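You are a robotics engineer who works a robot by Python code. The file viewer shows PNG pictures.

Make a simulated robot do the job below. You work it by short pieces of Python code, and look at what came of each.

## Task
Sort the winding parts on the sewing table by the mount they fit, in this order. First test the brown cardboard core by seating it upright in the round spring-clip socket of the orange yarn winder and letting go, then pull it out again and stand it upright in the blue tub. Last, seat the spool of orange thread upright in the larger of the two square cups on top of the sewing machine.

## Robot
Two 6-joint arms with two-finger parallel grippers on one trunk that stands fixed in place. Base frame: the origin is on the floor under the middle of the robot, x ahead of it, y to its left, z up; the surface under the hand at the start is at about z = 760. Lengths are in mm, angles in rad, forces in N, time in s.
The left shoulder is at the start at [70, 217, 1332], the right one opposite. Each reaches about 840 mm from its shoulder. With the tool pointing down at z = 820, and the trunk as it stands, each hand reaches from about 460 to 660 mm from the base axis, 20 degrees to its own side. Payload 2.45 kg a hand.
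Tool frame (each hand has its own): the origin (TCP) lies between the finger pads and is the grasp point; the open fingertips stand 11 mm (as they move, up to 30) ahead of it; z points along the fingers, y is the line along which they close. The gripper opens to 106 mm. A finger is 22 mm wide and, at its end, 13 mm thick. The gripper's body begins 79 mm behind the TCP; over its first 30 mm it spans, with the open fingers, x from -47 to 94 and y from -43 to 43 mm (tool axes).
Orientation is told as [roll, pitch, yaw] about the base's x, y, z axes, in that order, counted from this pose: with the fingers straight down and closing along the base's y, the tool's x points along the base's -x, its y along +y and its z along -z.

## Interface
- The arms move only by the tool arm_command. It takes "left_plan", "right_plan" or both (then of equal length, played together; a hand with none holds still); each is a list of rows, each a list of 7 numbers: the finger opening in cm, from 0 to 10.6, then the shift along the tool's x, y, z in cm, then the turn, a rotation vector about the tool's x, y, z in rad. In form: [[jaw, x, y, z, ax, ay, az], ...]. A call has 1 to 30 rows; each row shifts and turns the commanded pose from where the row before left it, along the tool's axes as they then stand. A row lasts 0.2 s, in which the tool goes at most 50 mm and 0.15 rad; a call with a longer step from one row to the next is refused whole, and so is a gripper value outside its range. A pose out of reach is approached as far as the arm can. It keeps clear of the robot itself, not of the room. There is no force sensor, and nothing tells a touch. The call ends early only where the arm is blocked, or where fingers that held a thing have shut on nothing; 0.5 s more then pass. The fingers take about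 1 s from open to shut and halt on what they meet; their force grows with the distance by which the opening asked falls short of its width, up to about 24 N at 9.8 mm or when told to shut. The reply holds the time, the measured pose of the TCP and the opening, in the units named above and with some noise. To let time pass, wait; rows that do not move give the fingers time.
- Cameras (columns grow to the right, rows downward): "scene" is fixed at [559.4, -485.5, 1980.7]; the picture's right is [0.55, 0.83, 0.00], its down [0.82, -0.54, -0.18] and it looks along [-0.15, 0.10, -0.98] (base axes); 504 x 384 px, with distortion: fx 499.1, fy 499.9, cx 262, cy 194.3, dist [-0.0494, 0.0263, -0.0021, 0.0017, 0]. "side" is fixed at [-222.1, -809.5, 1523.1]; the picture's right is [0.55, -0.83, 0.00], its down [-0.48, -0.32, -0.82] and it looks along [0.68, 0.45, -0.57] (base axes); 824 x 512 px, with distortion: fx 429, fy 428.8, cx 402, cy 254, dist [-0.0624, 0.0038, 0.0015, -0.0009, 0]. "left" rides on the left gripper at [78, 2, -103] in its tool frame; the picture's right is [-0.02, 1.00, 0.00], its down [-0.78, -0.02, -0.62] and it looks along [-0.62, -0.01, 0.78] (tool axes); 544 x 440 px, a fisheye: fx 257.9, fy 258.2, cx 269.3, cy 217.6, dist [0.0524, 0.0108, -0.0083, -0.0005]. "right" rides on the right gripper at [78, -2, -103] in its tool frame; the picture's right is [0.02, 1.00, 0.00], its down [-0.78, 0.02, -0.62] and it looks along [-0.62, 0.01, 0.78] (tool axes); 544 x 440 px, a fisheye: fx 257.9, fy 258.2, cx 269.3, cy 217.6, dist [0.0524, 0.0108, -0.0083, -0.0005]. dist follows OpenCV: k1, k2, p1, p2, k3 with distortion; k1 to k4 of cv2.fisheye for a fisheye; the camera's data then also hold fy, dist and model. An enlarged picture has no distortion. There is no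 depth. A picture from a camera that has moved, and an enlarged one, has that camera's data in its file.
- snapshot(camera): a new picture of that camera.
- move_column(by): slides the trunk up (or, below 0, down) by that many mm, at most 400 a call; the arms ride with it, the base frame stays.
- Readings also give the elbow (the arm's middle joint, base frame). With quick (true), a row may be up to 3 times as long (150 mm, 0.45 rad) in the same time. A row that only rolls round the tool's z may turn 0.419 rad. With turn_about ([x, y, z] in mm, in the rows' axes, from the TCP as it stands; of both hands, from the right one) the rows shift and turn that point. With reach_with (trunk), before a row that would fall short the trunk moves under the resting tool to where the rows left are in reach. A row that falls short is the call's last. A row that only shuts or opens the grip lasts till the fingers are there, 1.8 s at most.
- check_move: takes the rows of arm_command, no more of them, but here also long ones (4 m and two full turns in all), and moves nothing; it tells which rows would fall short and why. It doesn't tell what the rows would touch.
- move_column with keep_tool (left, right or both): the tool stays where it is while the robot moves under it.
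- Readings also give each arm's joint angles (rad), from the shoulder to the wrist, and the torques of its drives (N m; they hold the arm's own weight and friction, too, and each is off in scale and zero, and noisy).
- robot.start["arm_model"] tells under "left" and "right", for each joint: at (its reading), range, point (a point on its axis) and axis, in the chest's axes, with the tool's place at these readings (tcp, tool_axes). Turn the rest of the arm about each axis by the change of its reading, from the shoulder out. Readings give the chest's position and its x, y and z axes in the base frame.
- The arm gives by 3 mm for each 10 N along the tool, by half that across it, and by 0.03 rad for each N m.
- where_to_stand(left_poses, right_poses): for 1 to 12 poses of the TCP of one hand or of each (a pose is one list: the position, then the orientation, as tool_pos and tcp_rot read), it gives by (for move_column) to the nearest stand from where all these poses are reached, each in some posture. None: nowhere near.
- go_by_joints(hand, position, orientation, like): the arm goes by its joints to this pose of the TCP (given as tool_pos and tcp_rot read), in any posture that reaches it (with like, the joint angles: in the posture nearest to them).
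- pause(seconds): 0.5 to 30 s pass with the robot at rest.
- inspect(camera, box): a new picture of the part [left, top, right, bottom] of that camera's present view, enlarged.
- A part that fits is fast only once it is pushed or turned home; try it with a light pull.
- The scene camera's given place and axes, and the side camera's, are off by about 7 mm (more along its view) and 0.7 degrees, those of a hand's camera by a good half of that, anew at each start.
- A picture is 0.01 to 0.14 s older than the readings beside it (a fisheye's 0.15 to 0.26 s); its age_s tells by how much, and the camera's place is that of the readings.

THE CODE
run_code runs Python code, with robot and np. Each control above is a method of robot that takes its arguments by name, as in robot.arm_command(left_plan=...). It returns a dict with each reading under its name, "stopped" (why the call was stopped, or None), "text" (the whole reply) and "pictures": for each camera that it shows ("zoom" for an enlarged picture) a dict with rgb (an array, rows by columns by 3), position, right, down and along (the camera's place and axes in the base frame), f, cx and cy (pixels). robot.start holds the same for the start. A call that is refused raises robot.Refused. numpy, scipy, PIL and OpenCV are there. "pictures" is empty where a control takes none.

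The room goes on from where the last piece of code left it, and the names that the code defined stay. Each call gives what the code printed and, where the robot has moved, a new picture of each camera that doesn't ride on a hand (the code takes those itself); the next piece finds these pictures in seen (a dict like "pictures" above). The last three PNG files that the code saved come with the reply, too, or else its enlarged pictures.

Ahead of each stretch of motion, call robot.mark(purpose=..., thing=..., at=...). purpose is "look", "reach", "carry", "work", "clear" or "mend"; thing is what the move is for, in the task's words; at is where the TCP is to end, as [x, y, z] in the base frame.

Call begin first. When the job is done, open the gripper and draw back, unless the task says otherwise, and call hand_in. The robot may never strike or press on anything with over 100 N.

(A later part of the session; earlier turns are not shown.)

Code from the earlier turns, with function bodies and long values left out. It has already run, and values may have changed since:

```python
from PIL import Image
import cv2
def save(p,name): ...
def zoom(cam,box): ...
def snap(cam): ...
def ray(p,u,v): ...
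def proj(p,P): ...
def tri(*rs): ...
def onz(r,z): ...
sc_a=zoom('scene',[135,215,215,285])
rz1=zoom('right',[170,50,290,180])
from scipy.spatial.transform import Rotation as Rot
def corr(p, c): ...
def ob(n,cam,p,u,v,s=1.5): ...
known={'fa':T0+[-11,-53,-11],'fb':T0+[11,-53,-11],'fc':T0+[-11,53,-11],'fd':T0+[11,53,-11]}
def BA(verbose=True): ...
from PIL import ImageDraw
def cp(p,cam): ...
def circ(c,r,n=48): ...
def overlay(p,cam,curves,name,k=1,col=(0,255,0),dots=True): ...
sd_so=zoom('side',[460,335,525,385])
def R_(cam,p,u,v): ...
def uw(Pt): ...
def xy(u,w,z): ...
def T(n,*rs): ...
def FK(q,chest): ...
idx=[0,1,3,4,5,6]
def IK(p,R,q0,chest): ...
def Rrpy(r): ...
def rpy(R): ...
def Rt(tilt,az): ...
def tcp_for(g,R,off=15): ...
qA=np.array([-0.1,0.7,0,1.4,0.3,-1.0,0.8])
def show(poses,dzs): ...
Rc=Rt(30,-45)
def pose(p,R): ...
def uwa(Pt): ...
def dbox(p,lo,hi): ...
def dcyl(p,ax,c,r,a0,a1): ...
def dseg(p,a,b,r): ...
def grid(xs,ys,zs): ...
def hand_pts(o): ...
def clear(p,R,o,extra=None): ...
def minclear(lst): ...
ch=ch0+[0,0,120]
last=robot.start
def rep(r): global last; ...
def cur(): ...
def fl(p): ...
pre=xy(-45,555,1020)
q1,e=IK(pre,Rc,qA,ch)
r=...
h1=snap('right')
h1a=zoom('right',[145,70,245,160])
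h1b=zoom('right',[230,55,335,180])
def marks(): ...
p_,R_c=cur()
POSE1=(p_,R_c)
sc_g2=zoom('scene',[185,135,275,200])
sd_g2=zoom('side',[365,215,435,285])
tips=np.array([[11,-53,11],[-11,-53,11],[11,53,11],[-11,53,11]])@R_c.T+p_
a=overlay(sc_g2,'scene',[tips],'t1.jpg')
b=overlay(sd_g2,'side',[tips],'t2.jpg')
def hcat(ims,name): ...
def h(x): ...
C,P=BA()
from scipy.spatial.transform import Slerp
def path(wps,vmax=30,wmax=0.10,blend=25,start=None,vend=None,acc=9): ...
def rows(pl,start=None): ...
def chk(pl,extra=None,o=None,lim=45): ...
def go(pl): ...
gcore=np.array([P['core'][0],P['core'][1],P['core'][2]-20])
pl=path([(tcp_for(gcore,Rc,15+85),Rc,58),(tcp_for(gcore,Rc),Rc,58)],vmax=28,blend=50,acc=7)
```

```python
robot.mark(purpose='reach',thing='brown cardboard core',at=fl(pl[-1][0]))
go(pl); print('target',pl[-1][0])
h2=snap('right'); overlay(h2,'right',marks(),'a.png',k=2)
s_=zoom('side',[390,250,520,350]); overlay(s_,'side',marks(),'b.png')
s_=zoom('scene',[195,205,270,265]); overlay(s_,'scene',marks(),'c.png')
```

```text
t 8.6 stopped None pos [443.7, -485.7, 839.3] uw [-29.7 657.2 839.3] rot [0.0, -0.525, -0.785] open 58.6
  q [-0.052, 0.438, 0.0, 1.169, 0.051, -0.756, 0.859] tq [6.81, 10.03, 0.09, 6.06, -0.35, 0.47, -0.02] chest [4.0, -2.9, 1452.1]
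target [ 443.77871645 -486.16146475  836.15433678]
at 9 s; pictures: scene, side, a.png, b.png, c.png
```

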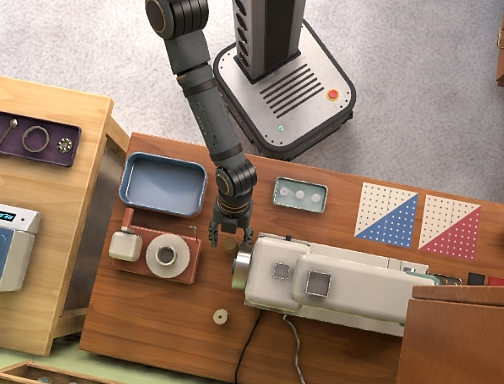

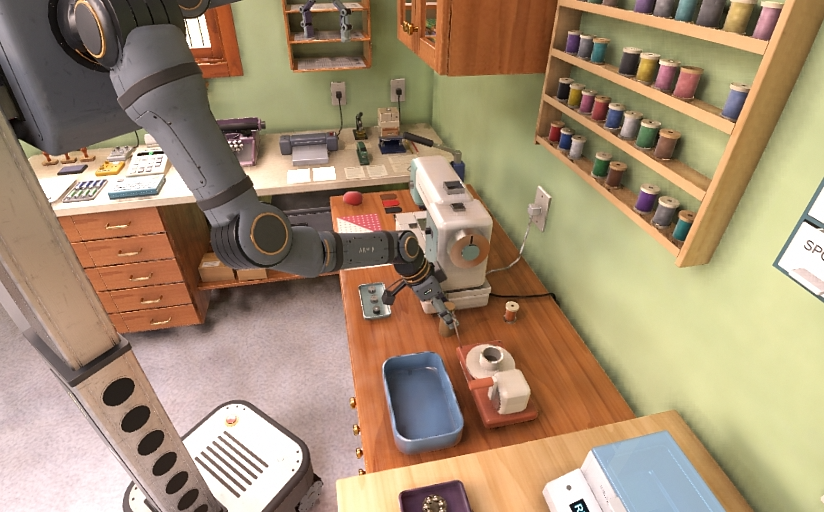

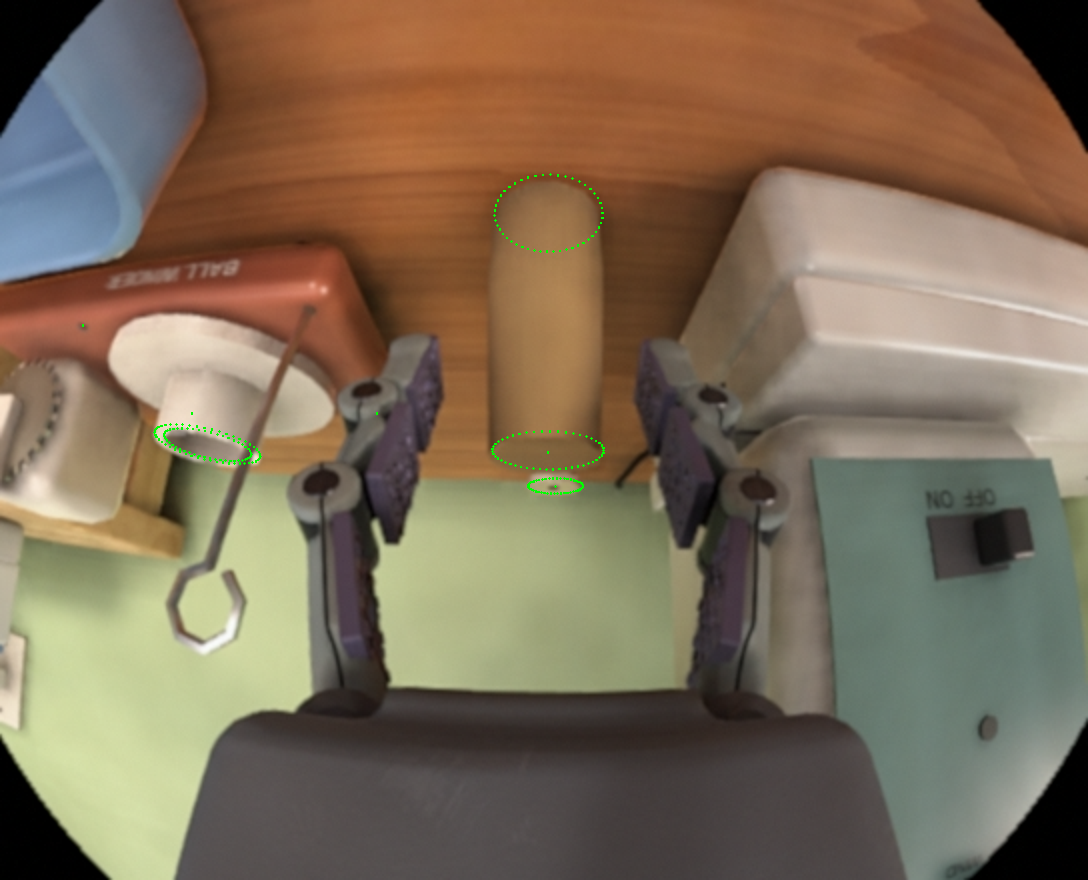

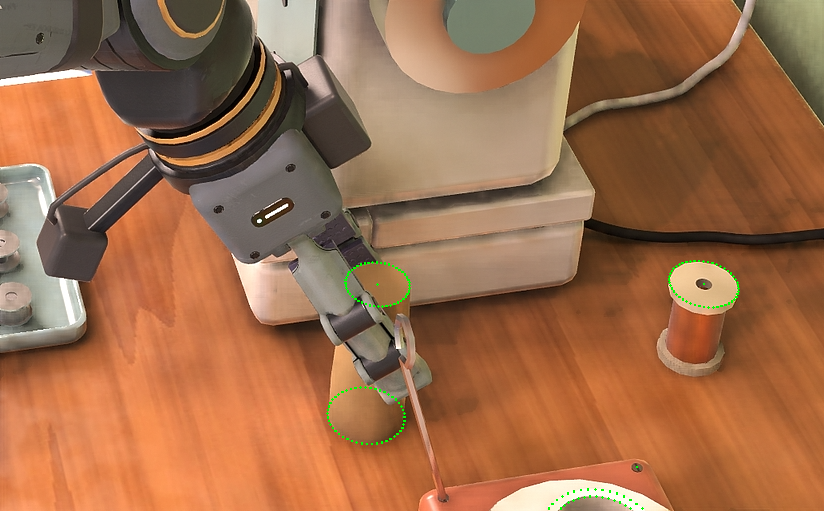

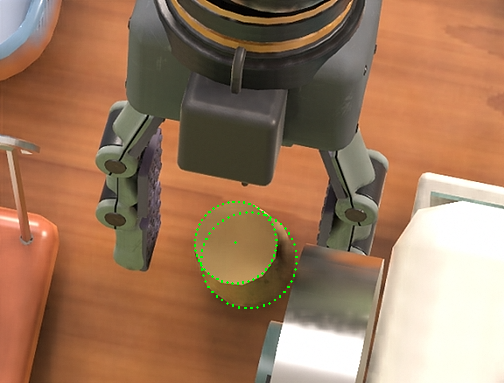

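```python
h2z=zoom('right',[190,80,350,280]); p_,R_c=cur()
def padpts(o):
    dz=np.sqrt(47.3**2-(o/2-14.8)**2)-27.9
    return np.array([[x,y*o/2,z] for x in(-11,11) for y in(-1,1) for z in(11+dz,)]+[[0,0,0],[0,0,15]])
overlay(h2z,'right',marks()+[padpts(58.6)@R_c.T+p_],'a.png',k=2)
print((proj(cp(h2z,'right'),padpts(58.6)@R_c.T+p_)*2+.5).round())
h2s=zoom('right',[55,150,175,250]); overlay(h2s,'right',marks(),'b.png',k=2)
print(R_c.T@(h2z['position']-p_), R_c.T@h2z['right'],R_c.T@h2z['along'])
```

```text
[[323. 672.]
 [799. 680.]
 [306. 509.]
 [827. 519.]
 [568. 743.]
 [566. 660.]]
[  78.60951925   -3.98289924 -102.85178655] [ 1.99365626e-02  9.99856004e-01 -3.37982611e-04] [-0.62124436  0.01264036  0.78349358]
at 9 s; pictures: a.png, b.png
```

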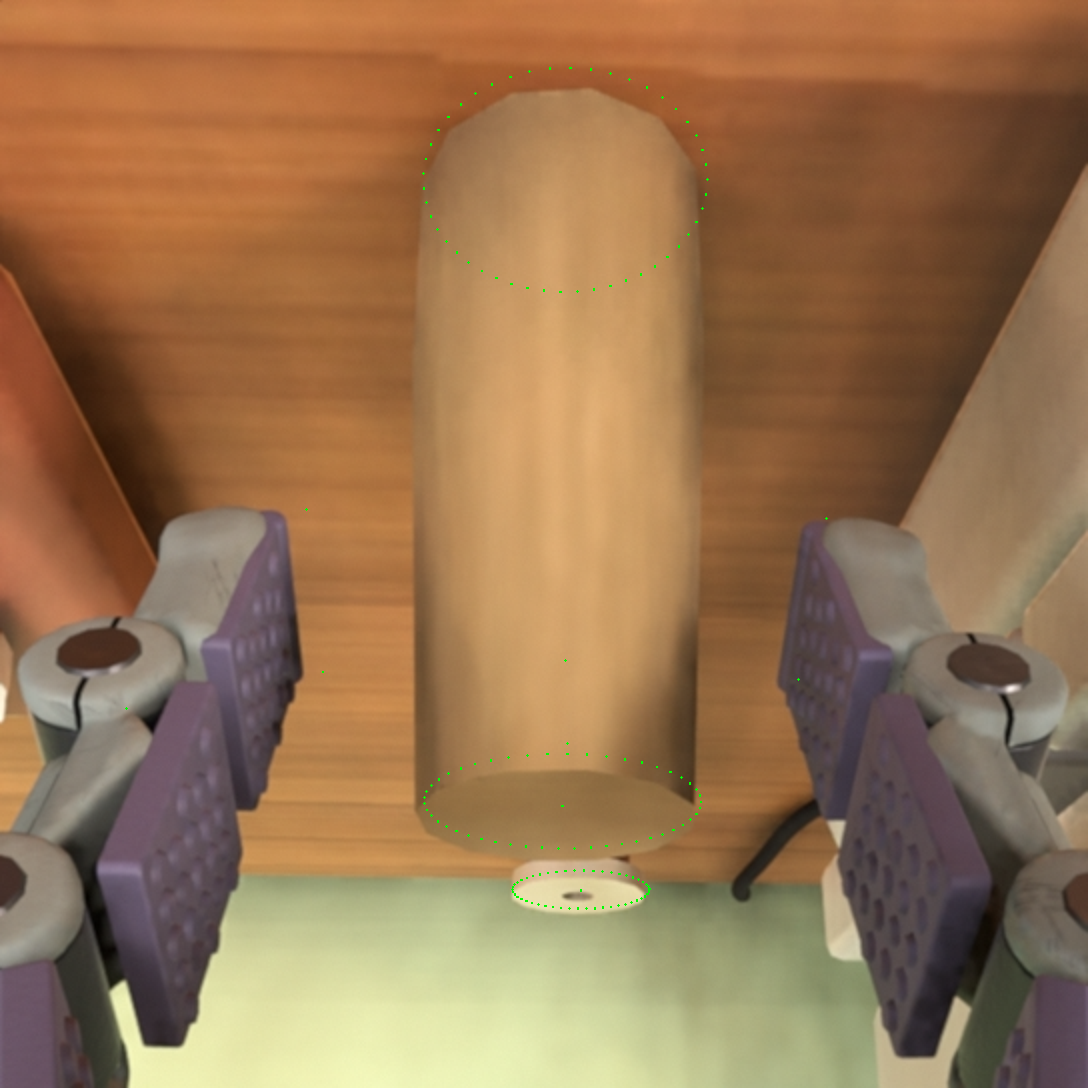

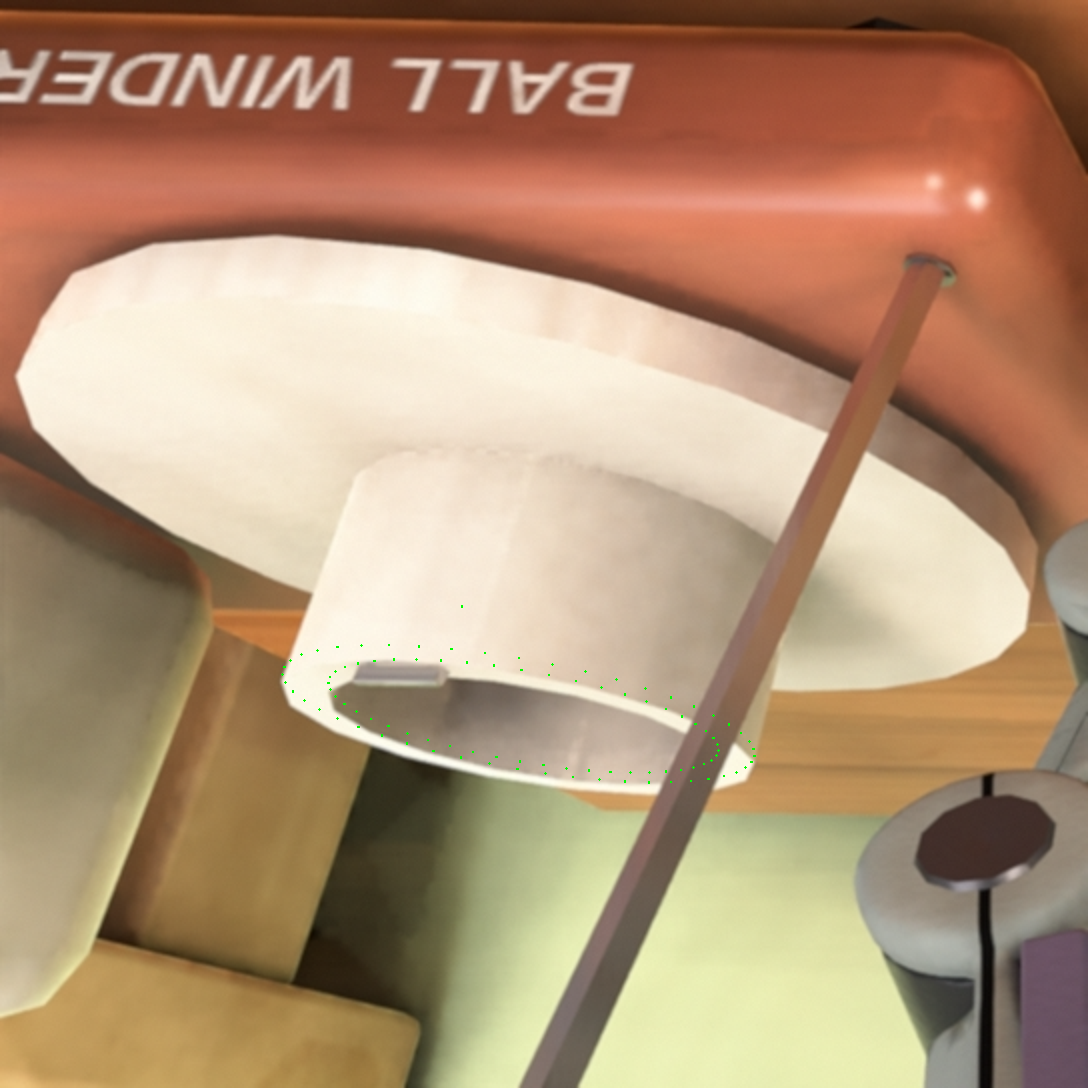

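```python
print(POSE1[1].T@(h1['position']-POSE1[0]))
d=R_c.T@np.array([0,0,-1.5])+[0,1.5,0]
rep(robot.arm_command(right_plan=[[4.2,*[float(x) for x in d/10],0,0,0],[4.2,0,0,0,0,0,0],[0,0,0,0,0,0,0]]))
h3z=zoom('right',[190,80,350,280]); p_,R_c=cur()
print(R_c.T@(h3z['position']-p_), h3z['position']-h2z['position'])
overlay(h3z,'right',marks(),'a.png',k=2)
s_=zoom('side',[415,280,495,345]); overlay(s_,'side',marks(),'b.png')
s_=zoom('scene',[195,205,270,265]); overlay(s_,'scene',marks(),'c.png')
```

```text
[  77.82983496   -3.10379321 -103.94490492]
t 9.7 stopped None pos [444.6, -485.4, 837.5] uw [-28.8 657.6 837.5] rot [0.0, -0.523, -0.785] open 31.1
  q [-0.047, 0.433, 0.0, 1.161, 0.049, -0.754, 0.857] tq [7.11, 9.55, -0.12, 5.4, -0.25, 0.4, -0.11] chest [3.8, -2.7, 1452.1]
[  80.47717561   -2.92108482 -105.61496802] [-0.4  3.1 -0.1]
at 10 s; pictures: scene, side, a.png, b.png, c.png
```

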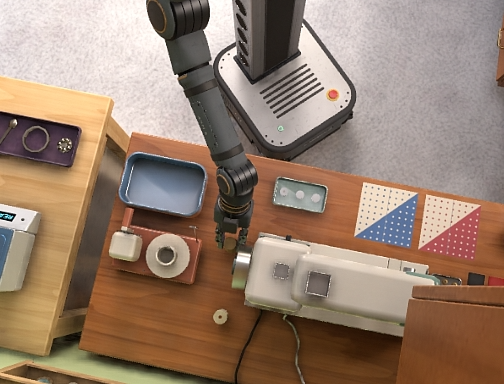

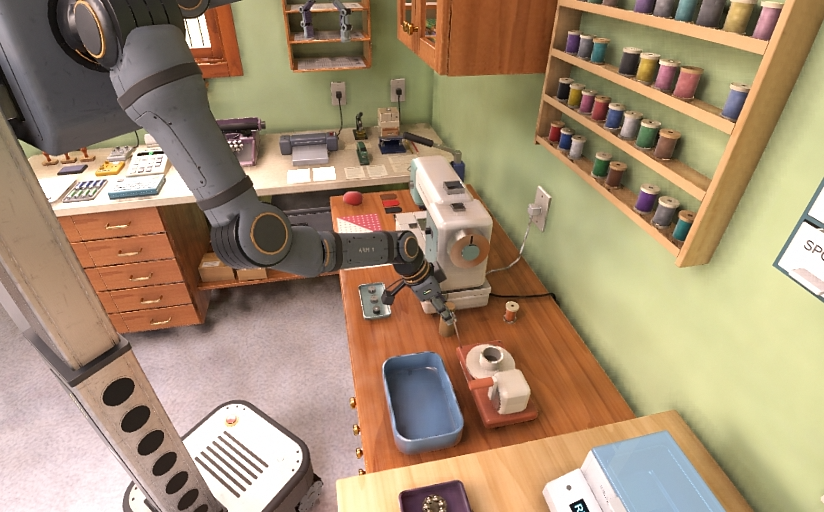

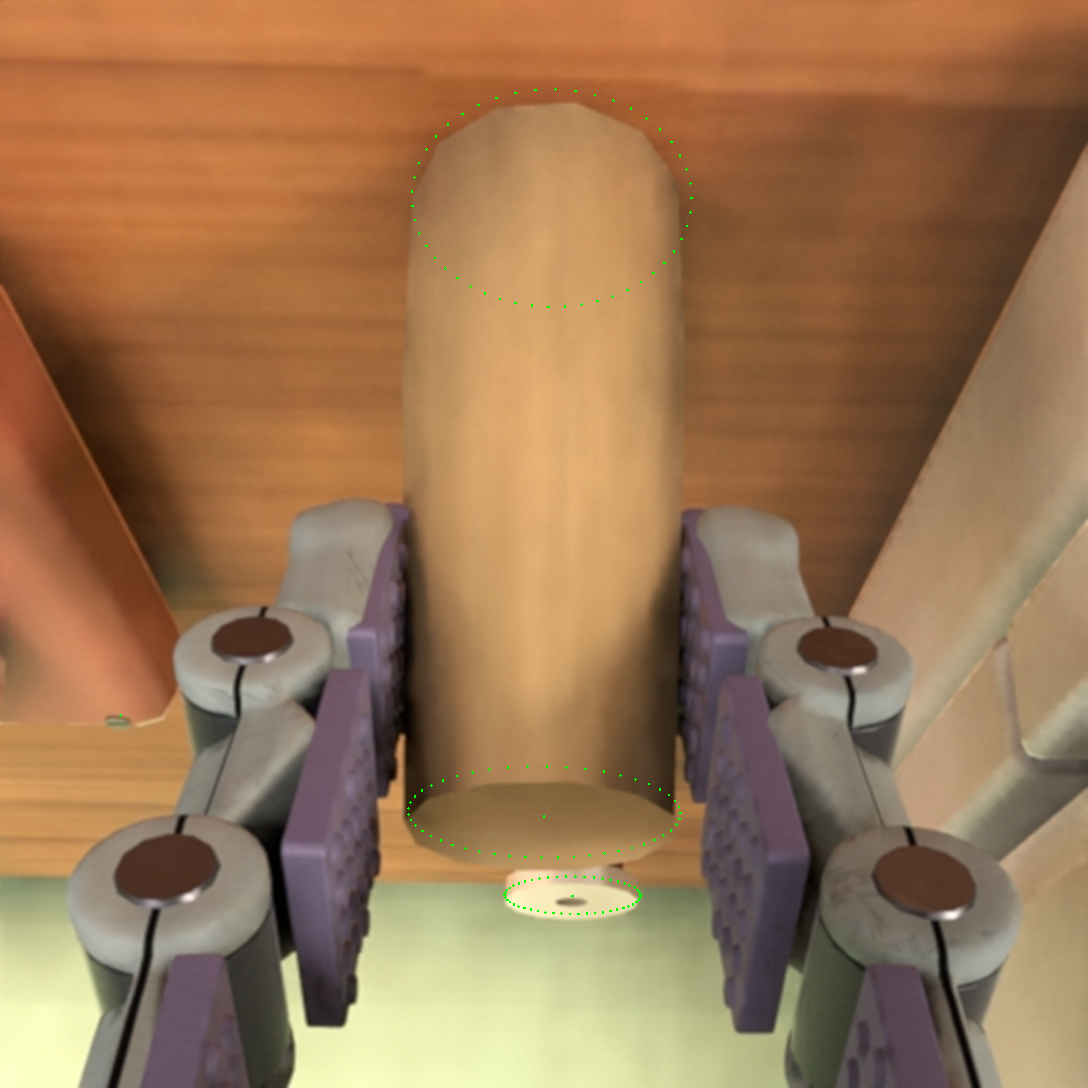

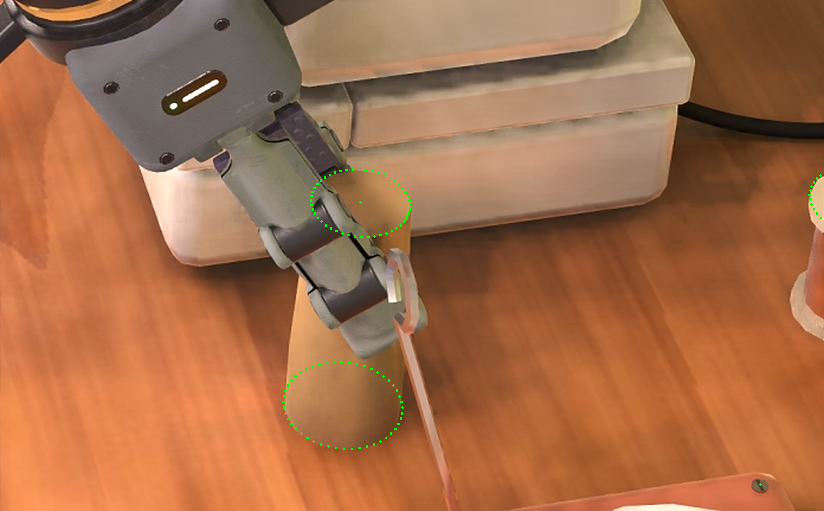

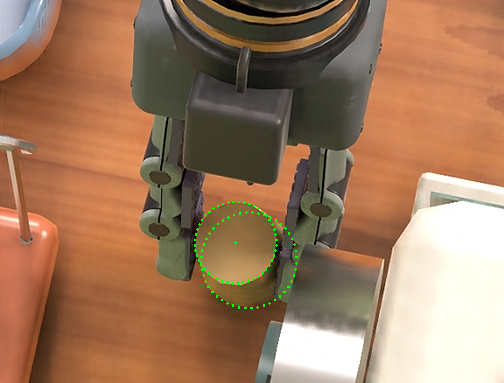

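```python
p_,R_c=cur()
cb0=np.array([*P['core'][:2],758.5]); offc=p_-cb0
corepts=(np.vstack([circ(cb0+[0,0,z],r,16) for z,r in((0,18),(20,18),(50,16.5),(85,14.5))])-p_)@R_c
su,sw,sz=uw(P['sock'])
wp=[xy(-35,664,800),xy(-62,690,852),xy(-125,718,858),xy(su,sw,852),xy(su,sw,830)]
pl=path([(w+offc,R_c,0) for w in wp],vmax=24,blend=30,acc=7)
chk(pl[2:],extra=corepts)
for p,R,j in pl: 
    c=clear(p,R,31,corepts); print(uw(p-offc),c['wheel'],c['guide'],c['socket'])
```

```text
12 rows; clear {'wheel': 7, 'pillar': 23, 'mbase': 37, 'guide': 16, 'winder': 30, 'socket': 5, 'housing': 31, 'table': 32}
every row is in reach
[-30.5 665.  763. ] 20 32 95
[-31.8 664.7 773.9] 15 29 94
[-34.5 665.  791. ] 11 29 94
[-40.9 669.7 810.8] 7 20 94
[-50.  678.5 828.9] 11 15 85
[-61.7 687.5 843.5] 22 23 74
[-77.3 696.5 852.2] 36 29 61
[-96.8 705.4 855.3] 54 28 45
[-117.2  713.6  856.7] 75 35 34
[-138.4  718.3  856. ] 96 45 31
[-160.3  719.8  853.4] 116 54 28
[-170.7  720.3  845.1] 125 53 20
[-171.2  720.3  834.5] 124 50 10
[-171.2  720.3  830. ] 123 47 5
at 10 s; pictures: scene, side
```

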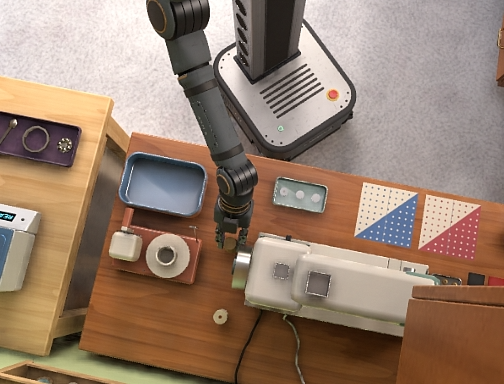

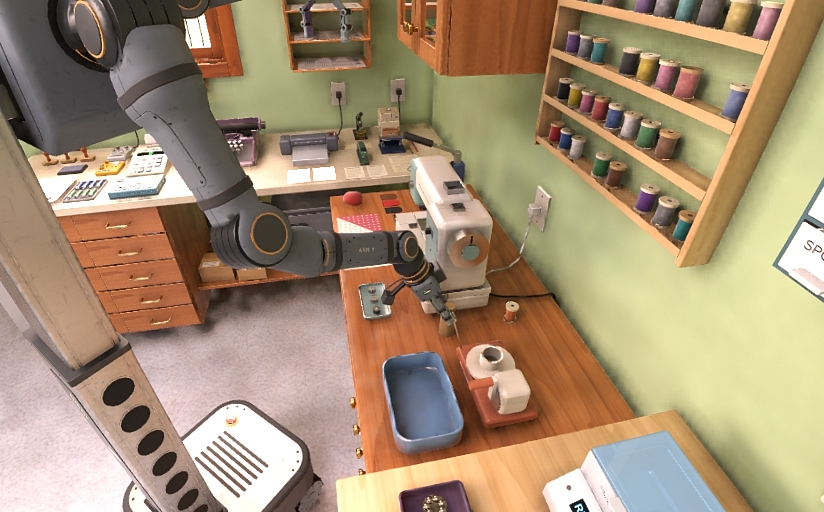

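```python
wp=[xy(-35,650,812),xy(-58,668,856),xy(-88,706,862),xy(su,sw,856),xy(su,sw,830)]
pl=path([(w+offc,R_c,0) for w in wp],vmax=24,blend=30,acc=7)
cs=[clear(p,R,31,corepts) for p,R,j in pl]
print([(c['wheel'],c['guide']) for c in cs])
if min(c['wheel'] for c in cs)>=13 and min(c['guide'] for c in cs)>=15:
    robot.mark(purpose='carry',thing='brown cardboard core',at=fl(xy(su,sw,799)+offc))
    go(pl); print('target',pl[-1][0])
    p_,R_c2=cur(); cb=p_-offc; print('core bottom',uw(cb))
    def cm(cb): return [circ(cb+[0,0,85],14.5),circ(cb,18),circ(P['sock'],19.3),circ(P['sock'],23.3)]
    h4z=zoom('right',[190,80,350,280]); overlay(h4z,'right',cm(cb),'a.png',k=2)
    s4=zoom('side',[455,300,535,380]); overlay(s4,'side',cm(cb),'b.png',k=2)
    c4=zoom('scene',[125,225,200,285]); overlay(c4,'scene',cm(cb),'c.png',k=2)
```

```text
[(21, 32), (19, 29), (19, 30), (23, 25), (26, 22), (21, 19), (30, 23), (39, 27), (56, 30), (77, 35), (99, 45), (120, 55), (125, 53), (124, 50), (123, 47)]
t 13.2 stopped None pos [382.8, -624.0, 909.7] uw [-170.6  711.9  909.7] rot [-0.001, -0.523, -0.785] open 31.1
  q [-0.304, 0.888, 0.0, 1.262, 0.576, -0.66, 0.792] tq [5.74, 14.59, -0.25, 3.18, -0.39, 0.62, -0.07] chest [3.9, -3.7, 1452.1]
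target [ 383.79031624 -624.32092982  909.        ]
core bottom [-171.7  719.4  830.7]
at 13 s; pictures: scene, side, a.png, b.png, c.png
```

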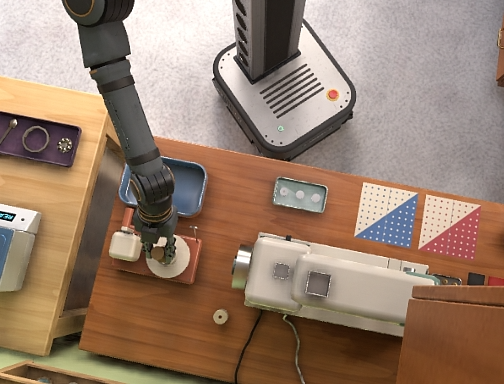

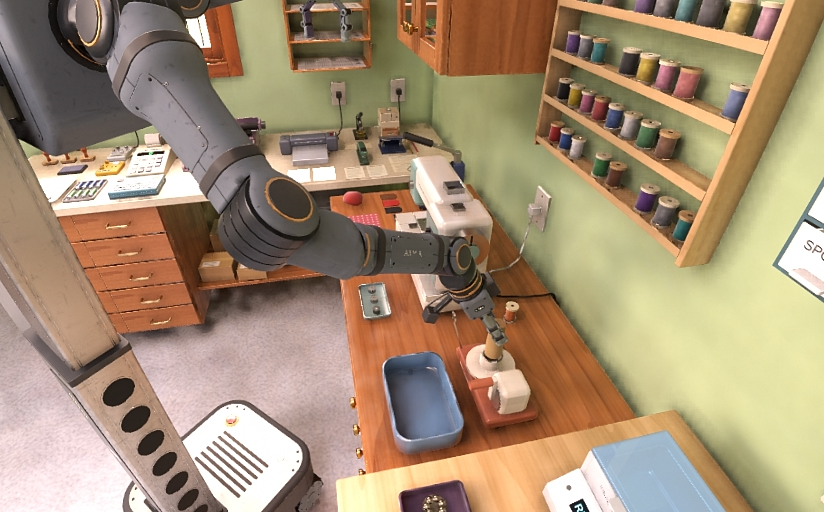

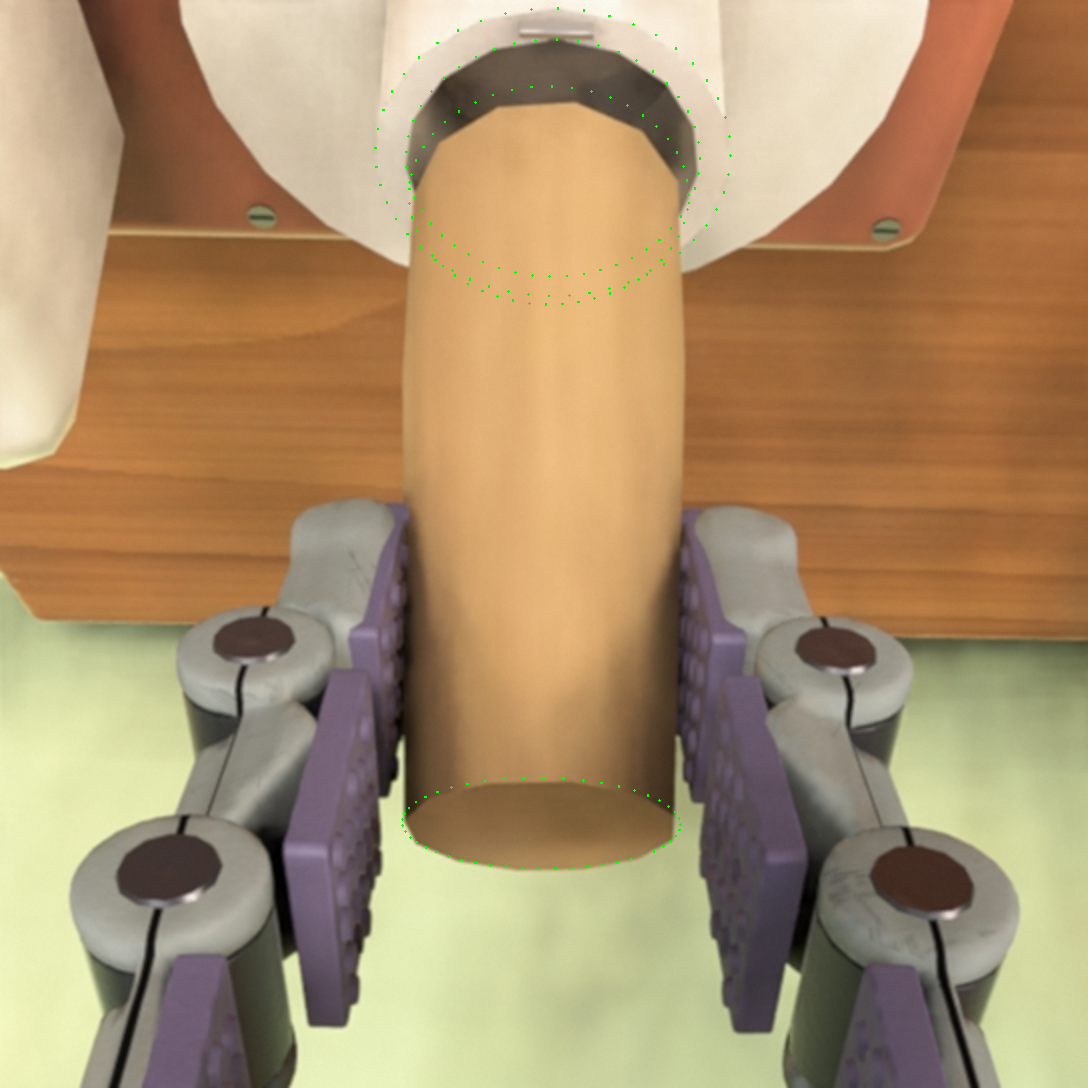

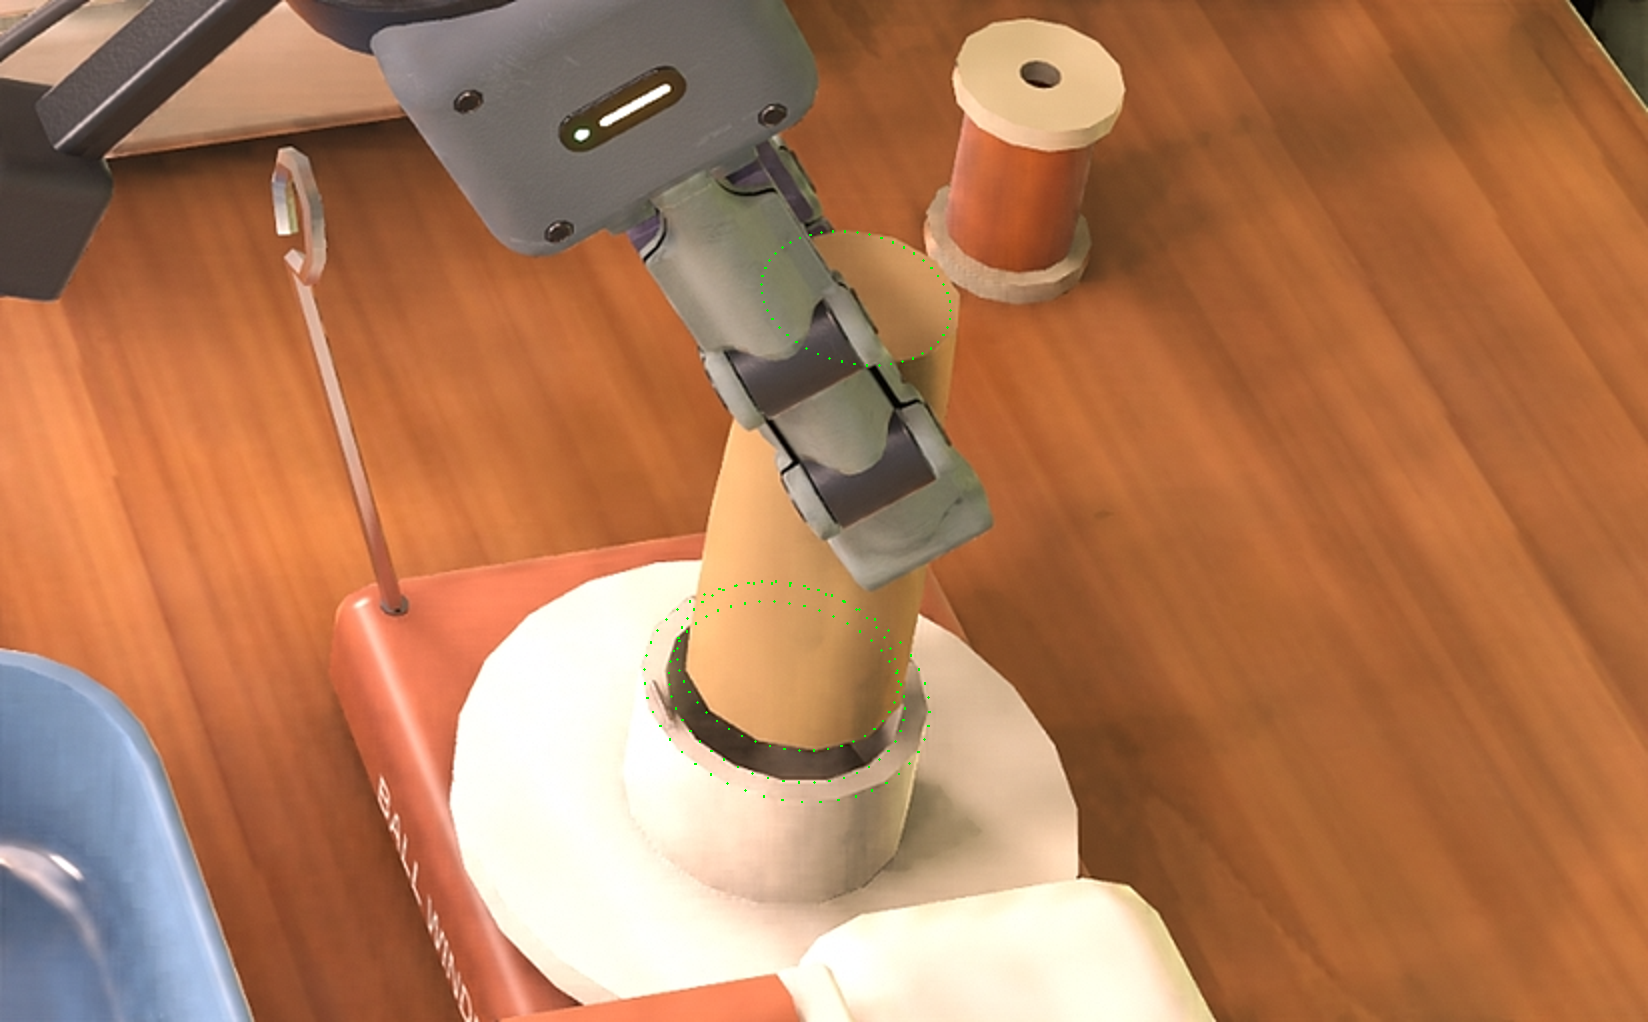

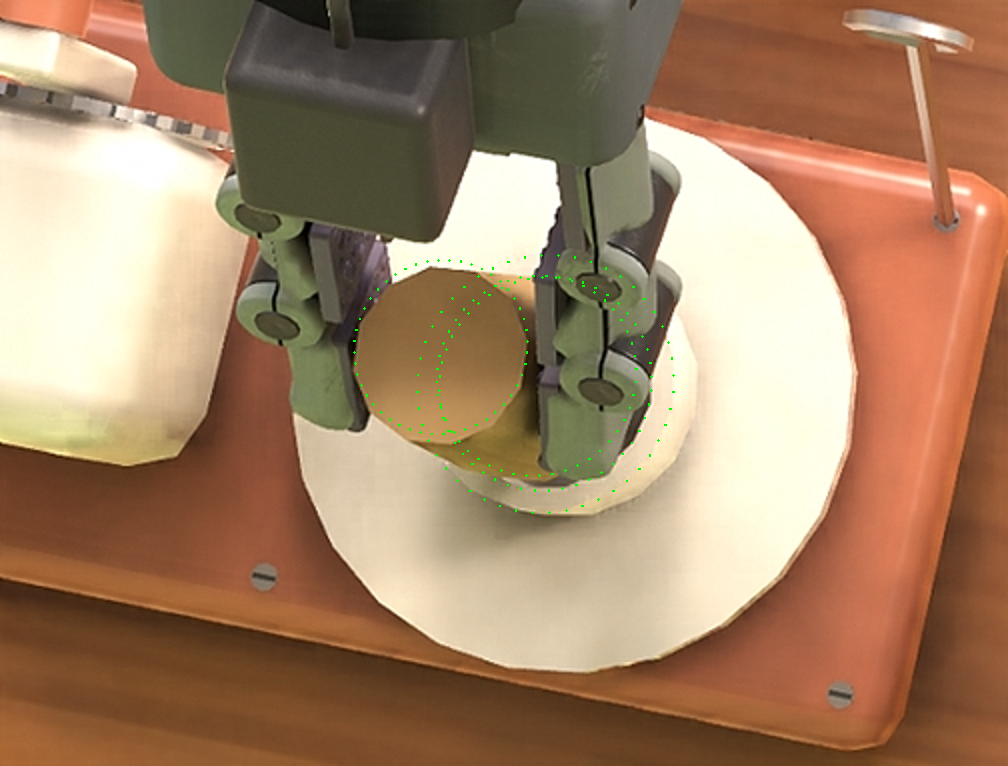

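```python
def rel(ds,jaw):
    p,R=cur(); return rep(robot.arm_command(right_plan=[[jaw/10,*[float(x) for x in R.T@np.array(d,float)/10],0,0,0] for d in ds]))
def force(r,r0):
    q=np.array(r['right_joint angles']); ch=np.array(r['chest position']); a=FK(q,ch)[0]
    J=np.stack([(FK(q+1e-4*np.eye(7)[i],ch)[0]-a)/1e-4/1000 for i in idx],1)
    dt=(np.array(r['right_joint torques'])-np.array(r0['right_joint torques']))[idx]
    return -np.linalg.lstsq(J.T,dt,rcond=None)[0].round(1)
r_hover=last
robot.mark(purpose='work',thing='brown cardboard core into the round spring-clip socket',at=fl(xy(su,sw,799)+offc))
r=rel([xy(.6,0.1,-2),[0,0,-4],[0,0,-4],[0,0,-4],[0,0,-4],[0,0,-3]],0); print(force(r,r_hover))
def look3(cb):
    global hz,sz_,cz
    hz=zoom('right',[190,70,350,270]); overlay(hz,'right',cm(cb),'a.png',k=1)
    sz_=zoom('side',[455,300,535,380]); overlay(sz_,'side',cm(cb),'b.png',k=1)
    cz=zoom('scene',[125,225,200,285]); overlay(cz,'scene',cm(cb),'c.png',k=1)
cb=cur()[0]-offc; print(uw(cb)); look3(cb)
```

```text
t 14.8 stopped None pos [382.9, -624.2, 887.9] uw [-170.6  712.1  887.9] rot [-0.001, -0.524, -0.783] open 31.1
  q [-0.236, 0.813, 0.0, 1.168, 0.548, -0.627, 0.717] tq [4.78, 13.98, -0.17, 2.48, -0.25, 0.29, -0.02] chest [3.8, -3.4, 1452.1]
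[0.9 0.1 1.5]
[-171.7  719.6  808.9]
at 15 s; pictures: scene, side, a.png, b.png, c.png
```

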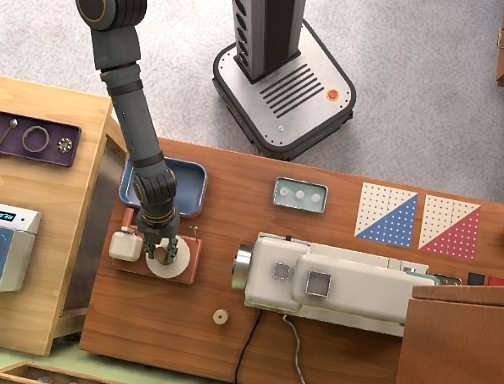

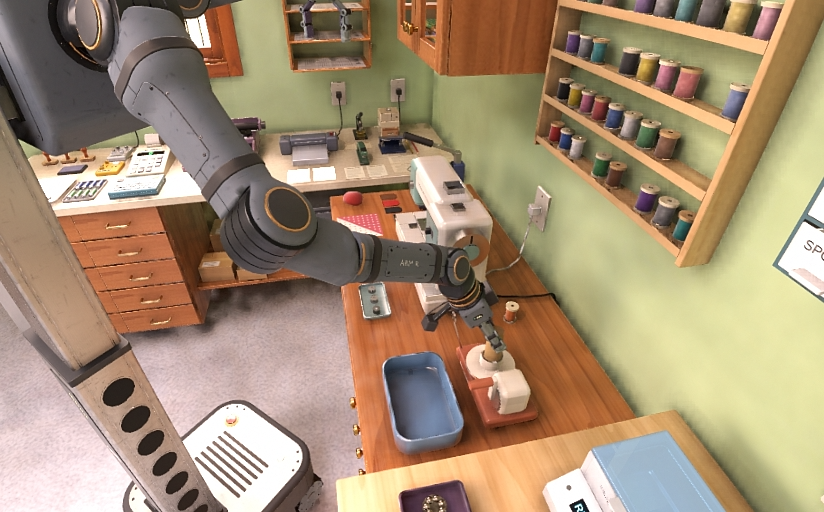

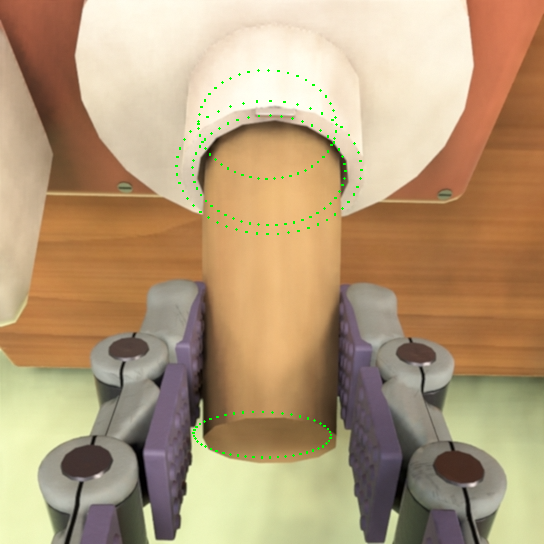

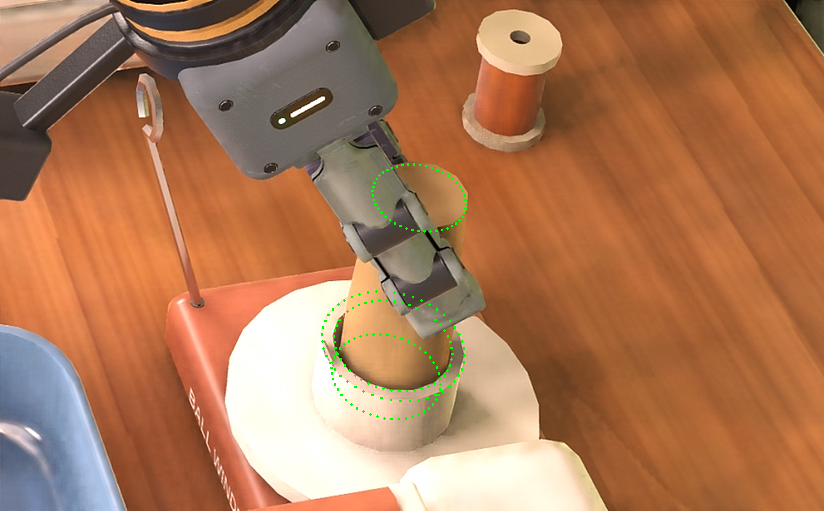

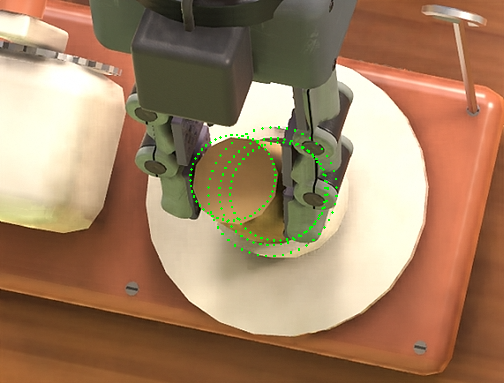

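```python
r_in=last; hz_in=hz
r=rel([[0,0,-3],[0,0,-3],[0,0,-3],[0,0,-2],[0,0,-1]],0); print(force(r,r_in))
cb=cur()[0]-offc; print(uw(cb)); look3(cb)
```

```text
t 16.0 stopped None pos [383.1, -622.9, 877.3] uw [-169.6  711.3  877.3] rot [0.0, -0.524, -0.785] open 31.1
  q [-0.199, 0.782, 0.0, 1.112, 0.546, -0.609, 0.672] tq [4.8, 13.3, 0.1, 2.52, -0.25, 0.35, -0.12] chest [3.4, -2.9, 1452.2]
[-1.1  0.1  2. ]
[-170.7  718.8  798.3]
at 16 s; pictures: scene, side, a.png, b.png, c.png
```

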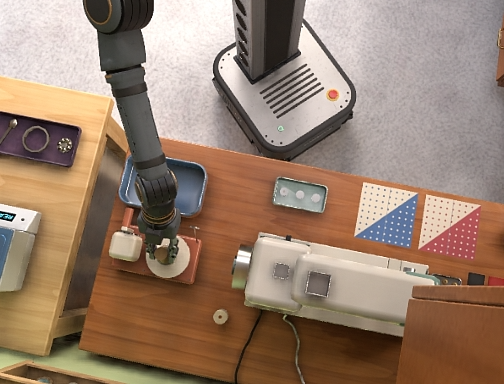

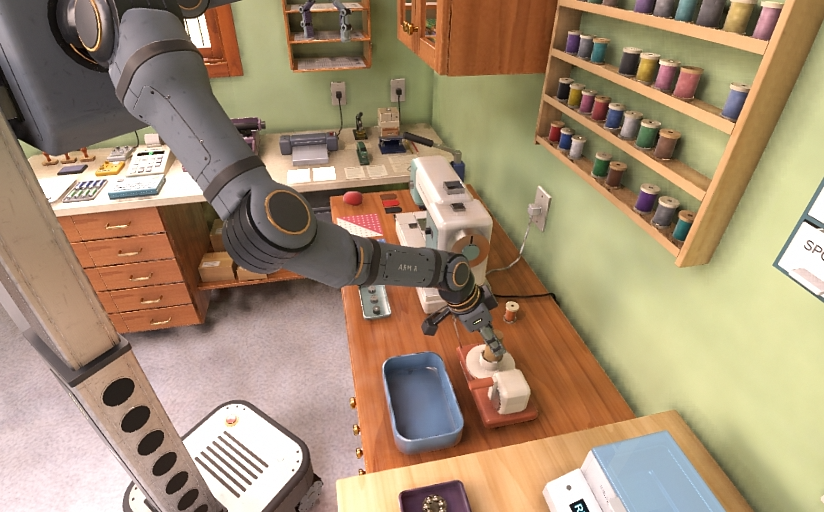

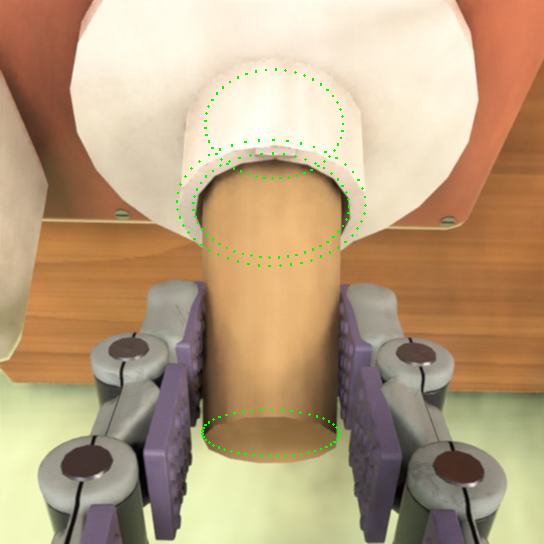

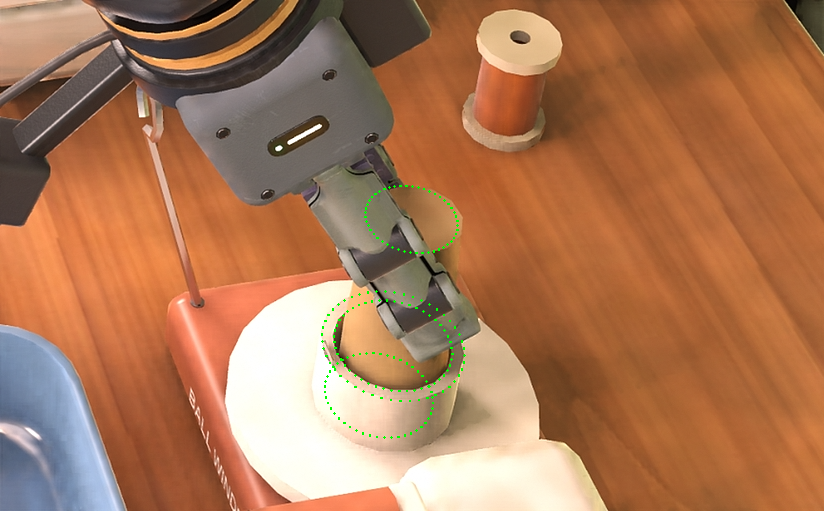

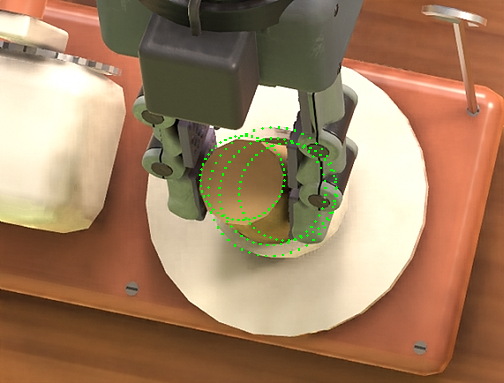

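```python
hz_a=hz; sz_a=sz_; r_a=last
r=rel([[0,0,-1.5],[0,0,-1.5]],0); print(force(r,r_in))
cb=cur()[0]-offc; print(uw(cb)); look3(cb)
def shift(pa,pb,box):
    a=cv2.cvtColor(pa['rgb'],cv2.COLOR_RGB2GRAY); b=cv2.cvtColor(pb['rgb'],cv2.COLOR_RGB2GRAY)
    l,t,r_,bt=box; m=cv2.matchTemplate(b,a[t:bt,l:r_],cv2.TM_CCOEFF_NORMED); y,x=np.unravel_index(m.argmax(),m.shape)
    def sub(a,b,c): return (a-c)/(2*(a-2*b+c))
    return round(float(x-l+sub(*m[y,x-1:x+2])),1),round(float(y-t+sub(*m[y-1:y+2,x])),1),round(float(m.max()),2)
print('hand in side',shift(sz_a,sz_,[230,70,380,190]),'rim in hand',shift(hz_a,hz,[225,138,325,170]),'core in hand',shift(hz_a,hz,[205,405,335,470]))
```

```text
t 16.7 stopped None pos [383.1, -622.7, 877.1] uw [-169.4  711.2  877.1] rot [-0.002, -0.527, -0.784] open 31.1
  q [-0.194, 0.777, 0.0, 1.105, 0.539, -0.602, 0.67] tq [2.29, 9.39, -0.09, 1.46, 0.23, -0.28, -0.11] chest [3.7, -0.1, 1453.2]
[-0.7 -2.   9.2]
[-170.5  718.7  798.1]
hand in side (-2.4, 0.6, 0.95) rim in hand (-0.1, 1.9, 0.99) core in hand (-0.0, 0.1, 1.0)
at 17 s; pictures: scene, side, a.png, b.png, c.png
```

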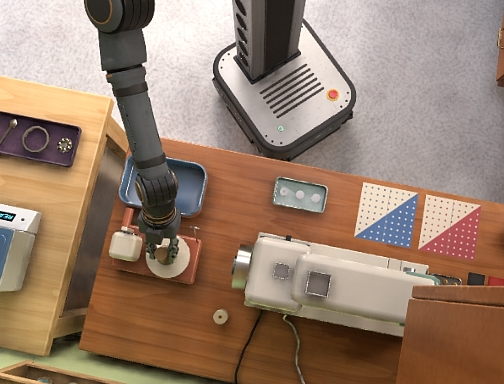

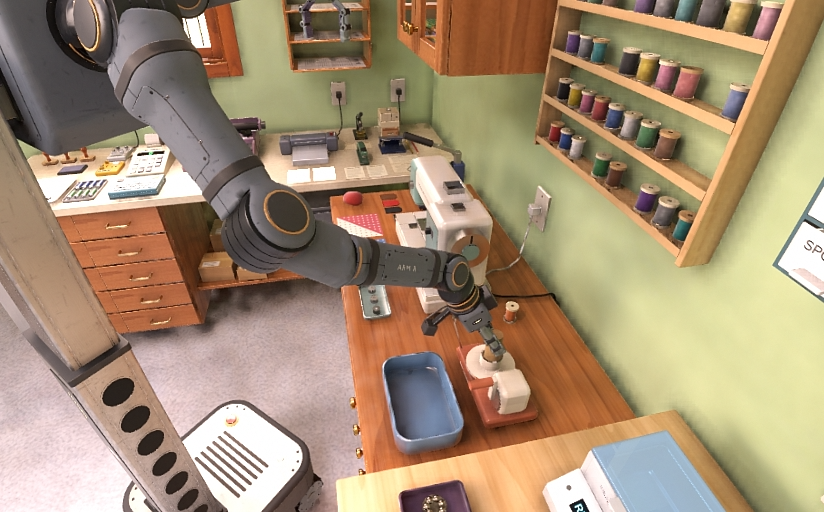

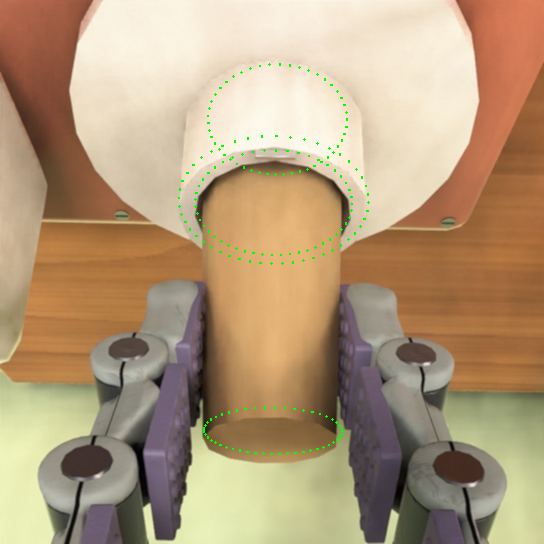

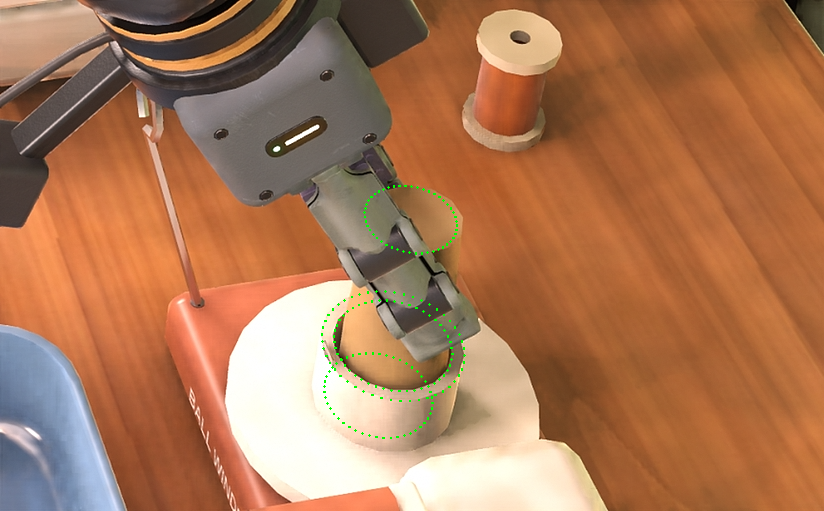

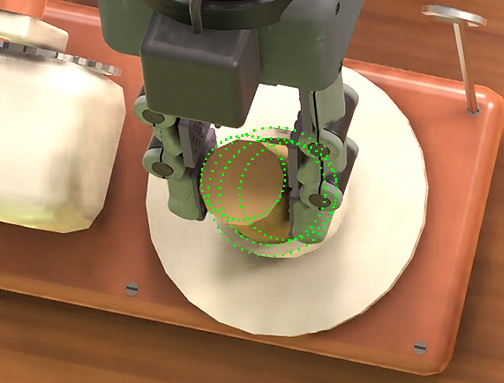

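```python
sx,sy,_=P['sock']
def ov2(p,cam,items,k,crop,gamma=1):
    rgb=(255*(p['rgb']/255.)**gamma).astype(np.uint8)
    im=Image.fromarray(rgb); im=im.resize((im.width*k,im.height*k),Image.BICUBIC); d=ImageDraw.Draw(im); q=cp(p,cam)
    for cu,col in items:
        for u,v in (proj(q,cu)+.5)*k-.5: d.ellipse([u-1.2,v-1.2,u+1.2,v+1.2],fill=col)
    return im.crop([c*k for c in crop])
it=[(circ([sx,sy,823.5],19.2,30),'lime'),(circ([sx,sy,798],19.2,30),'red'),(circ([sx,sy,793],19.2,30),'blue')]
ov2(sd_so,'side',it,3,[260,90,540,390]).save('a.png')
ov2(sc_a,'scene',it,6,[135,150,275,290]).save('b.png')
ov2(rz1,'right',it,8,[135,145,240,250]).save('c.png')
```

```text
at 17 s; pictures: a.png, b.png, c.png
```

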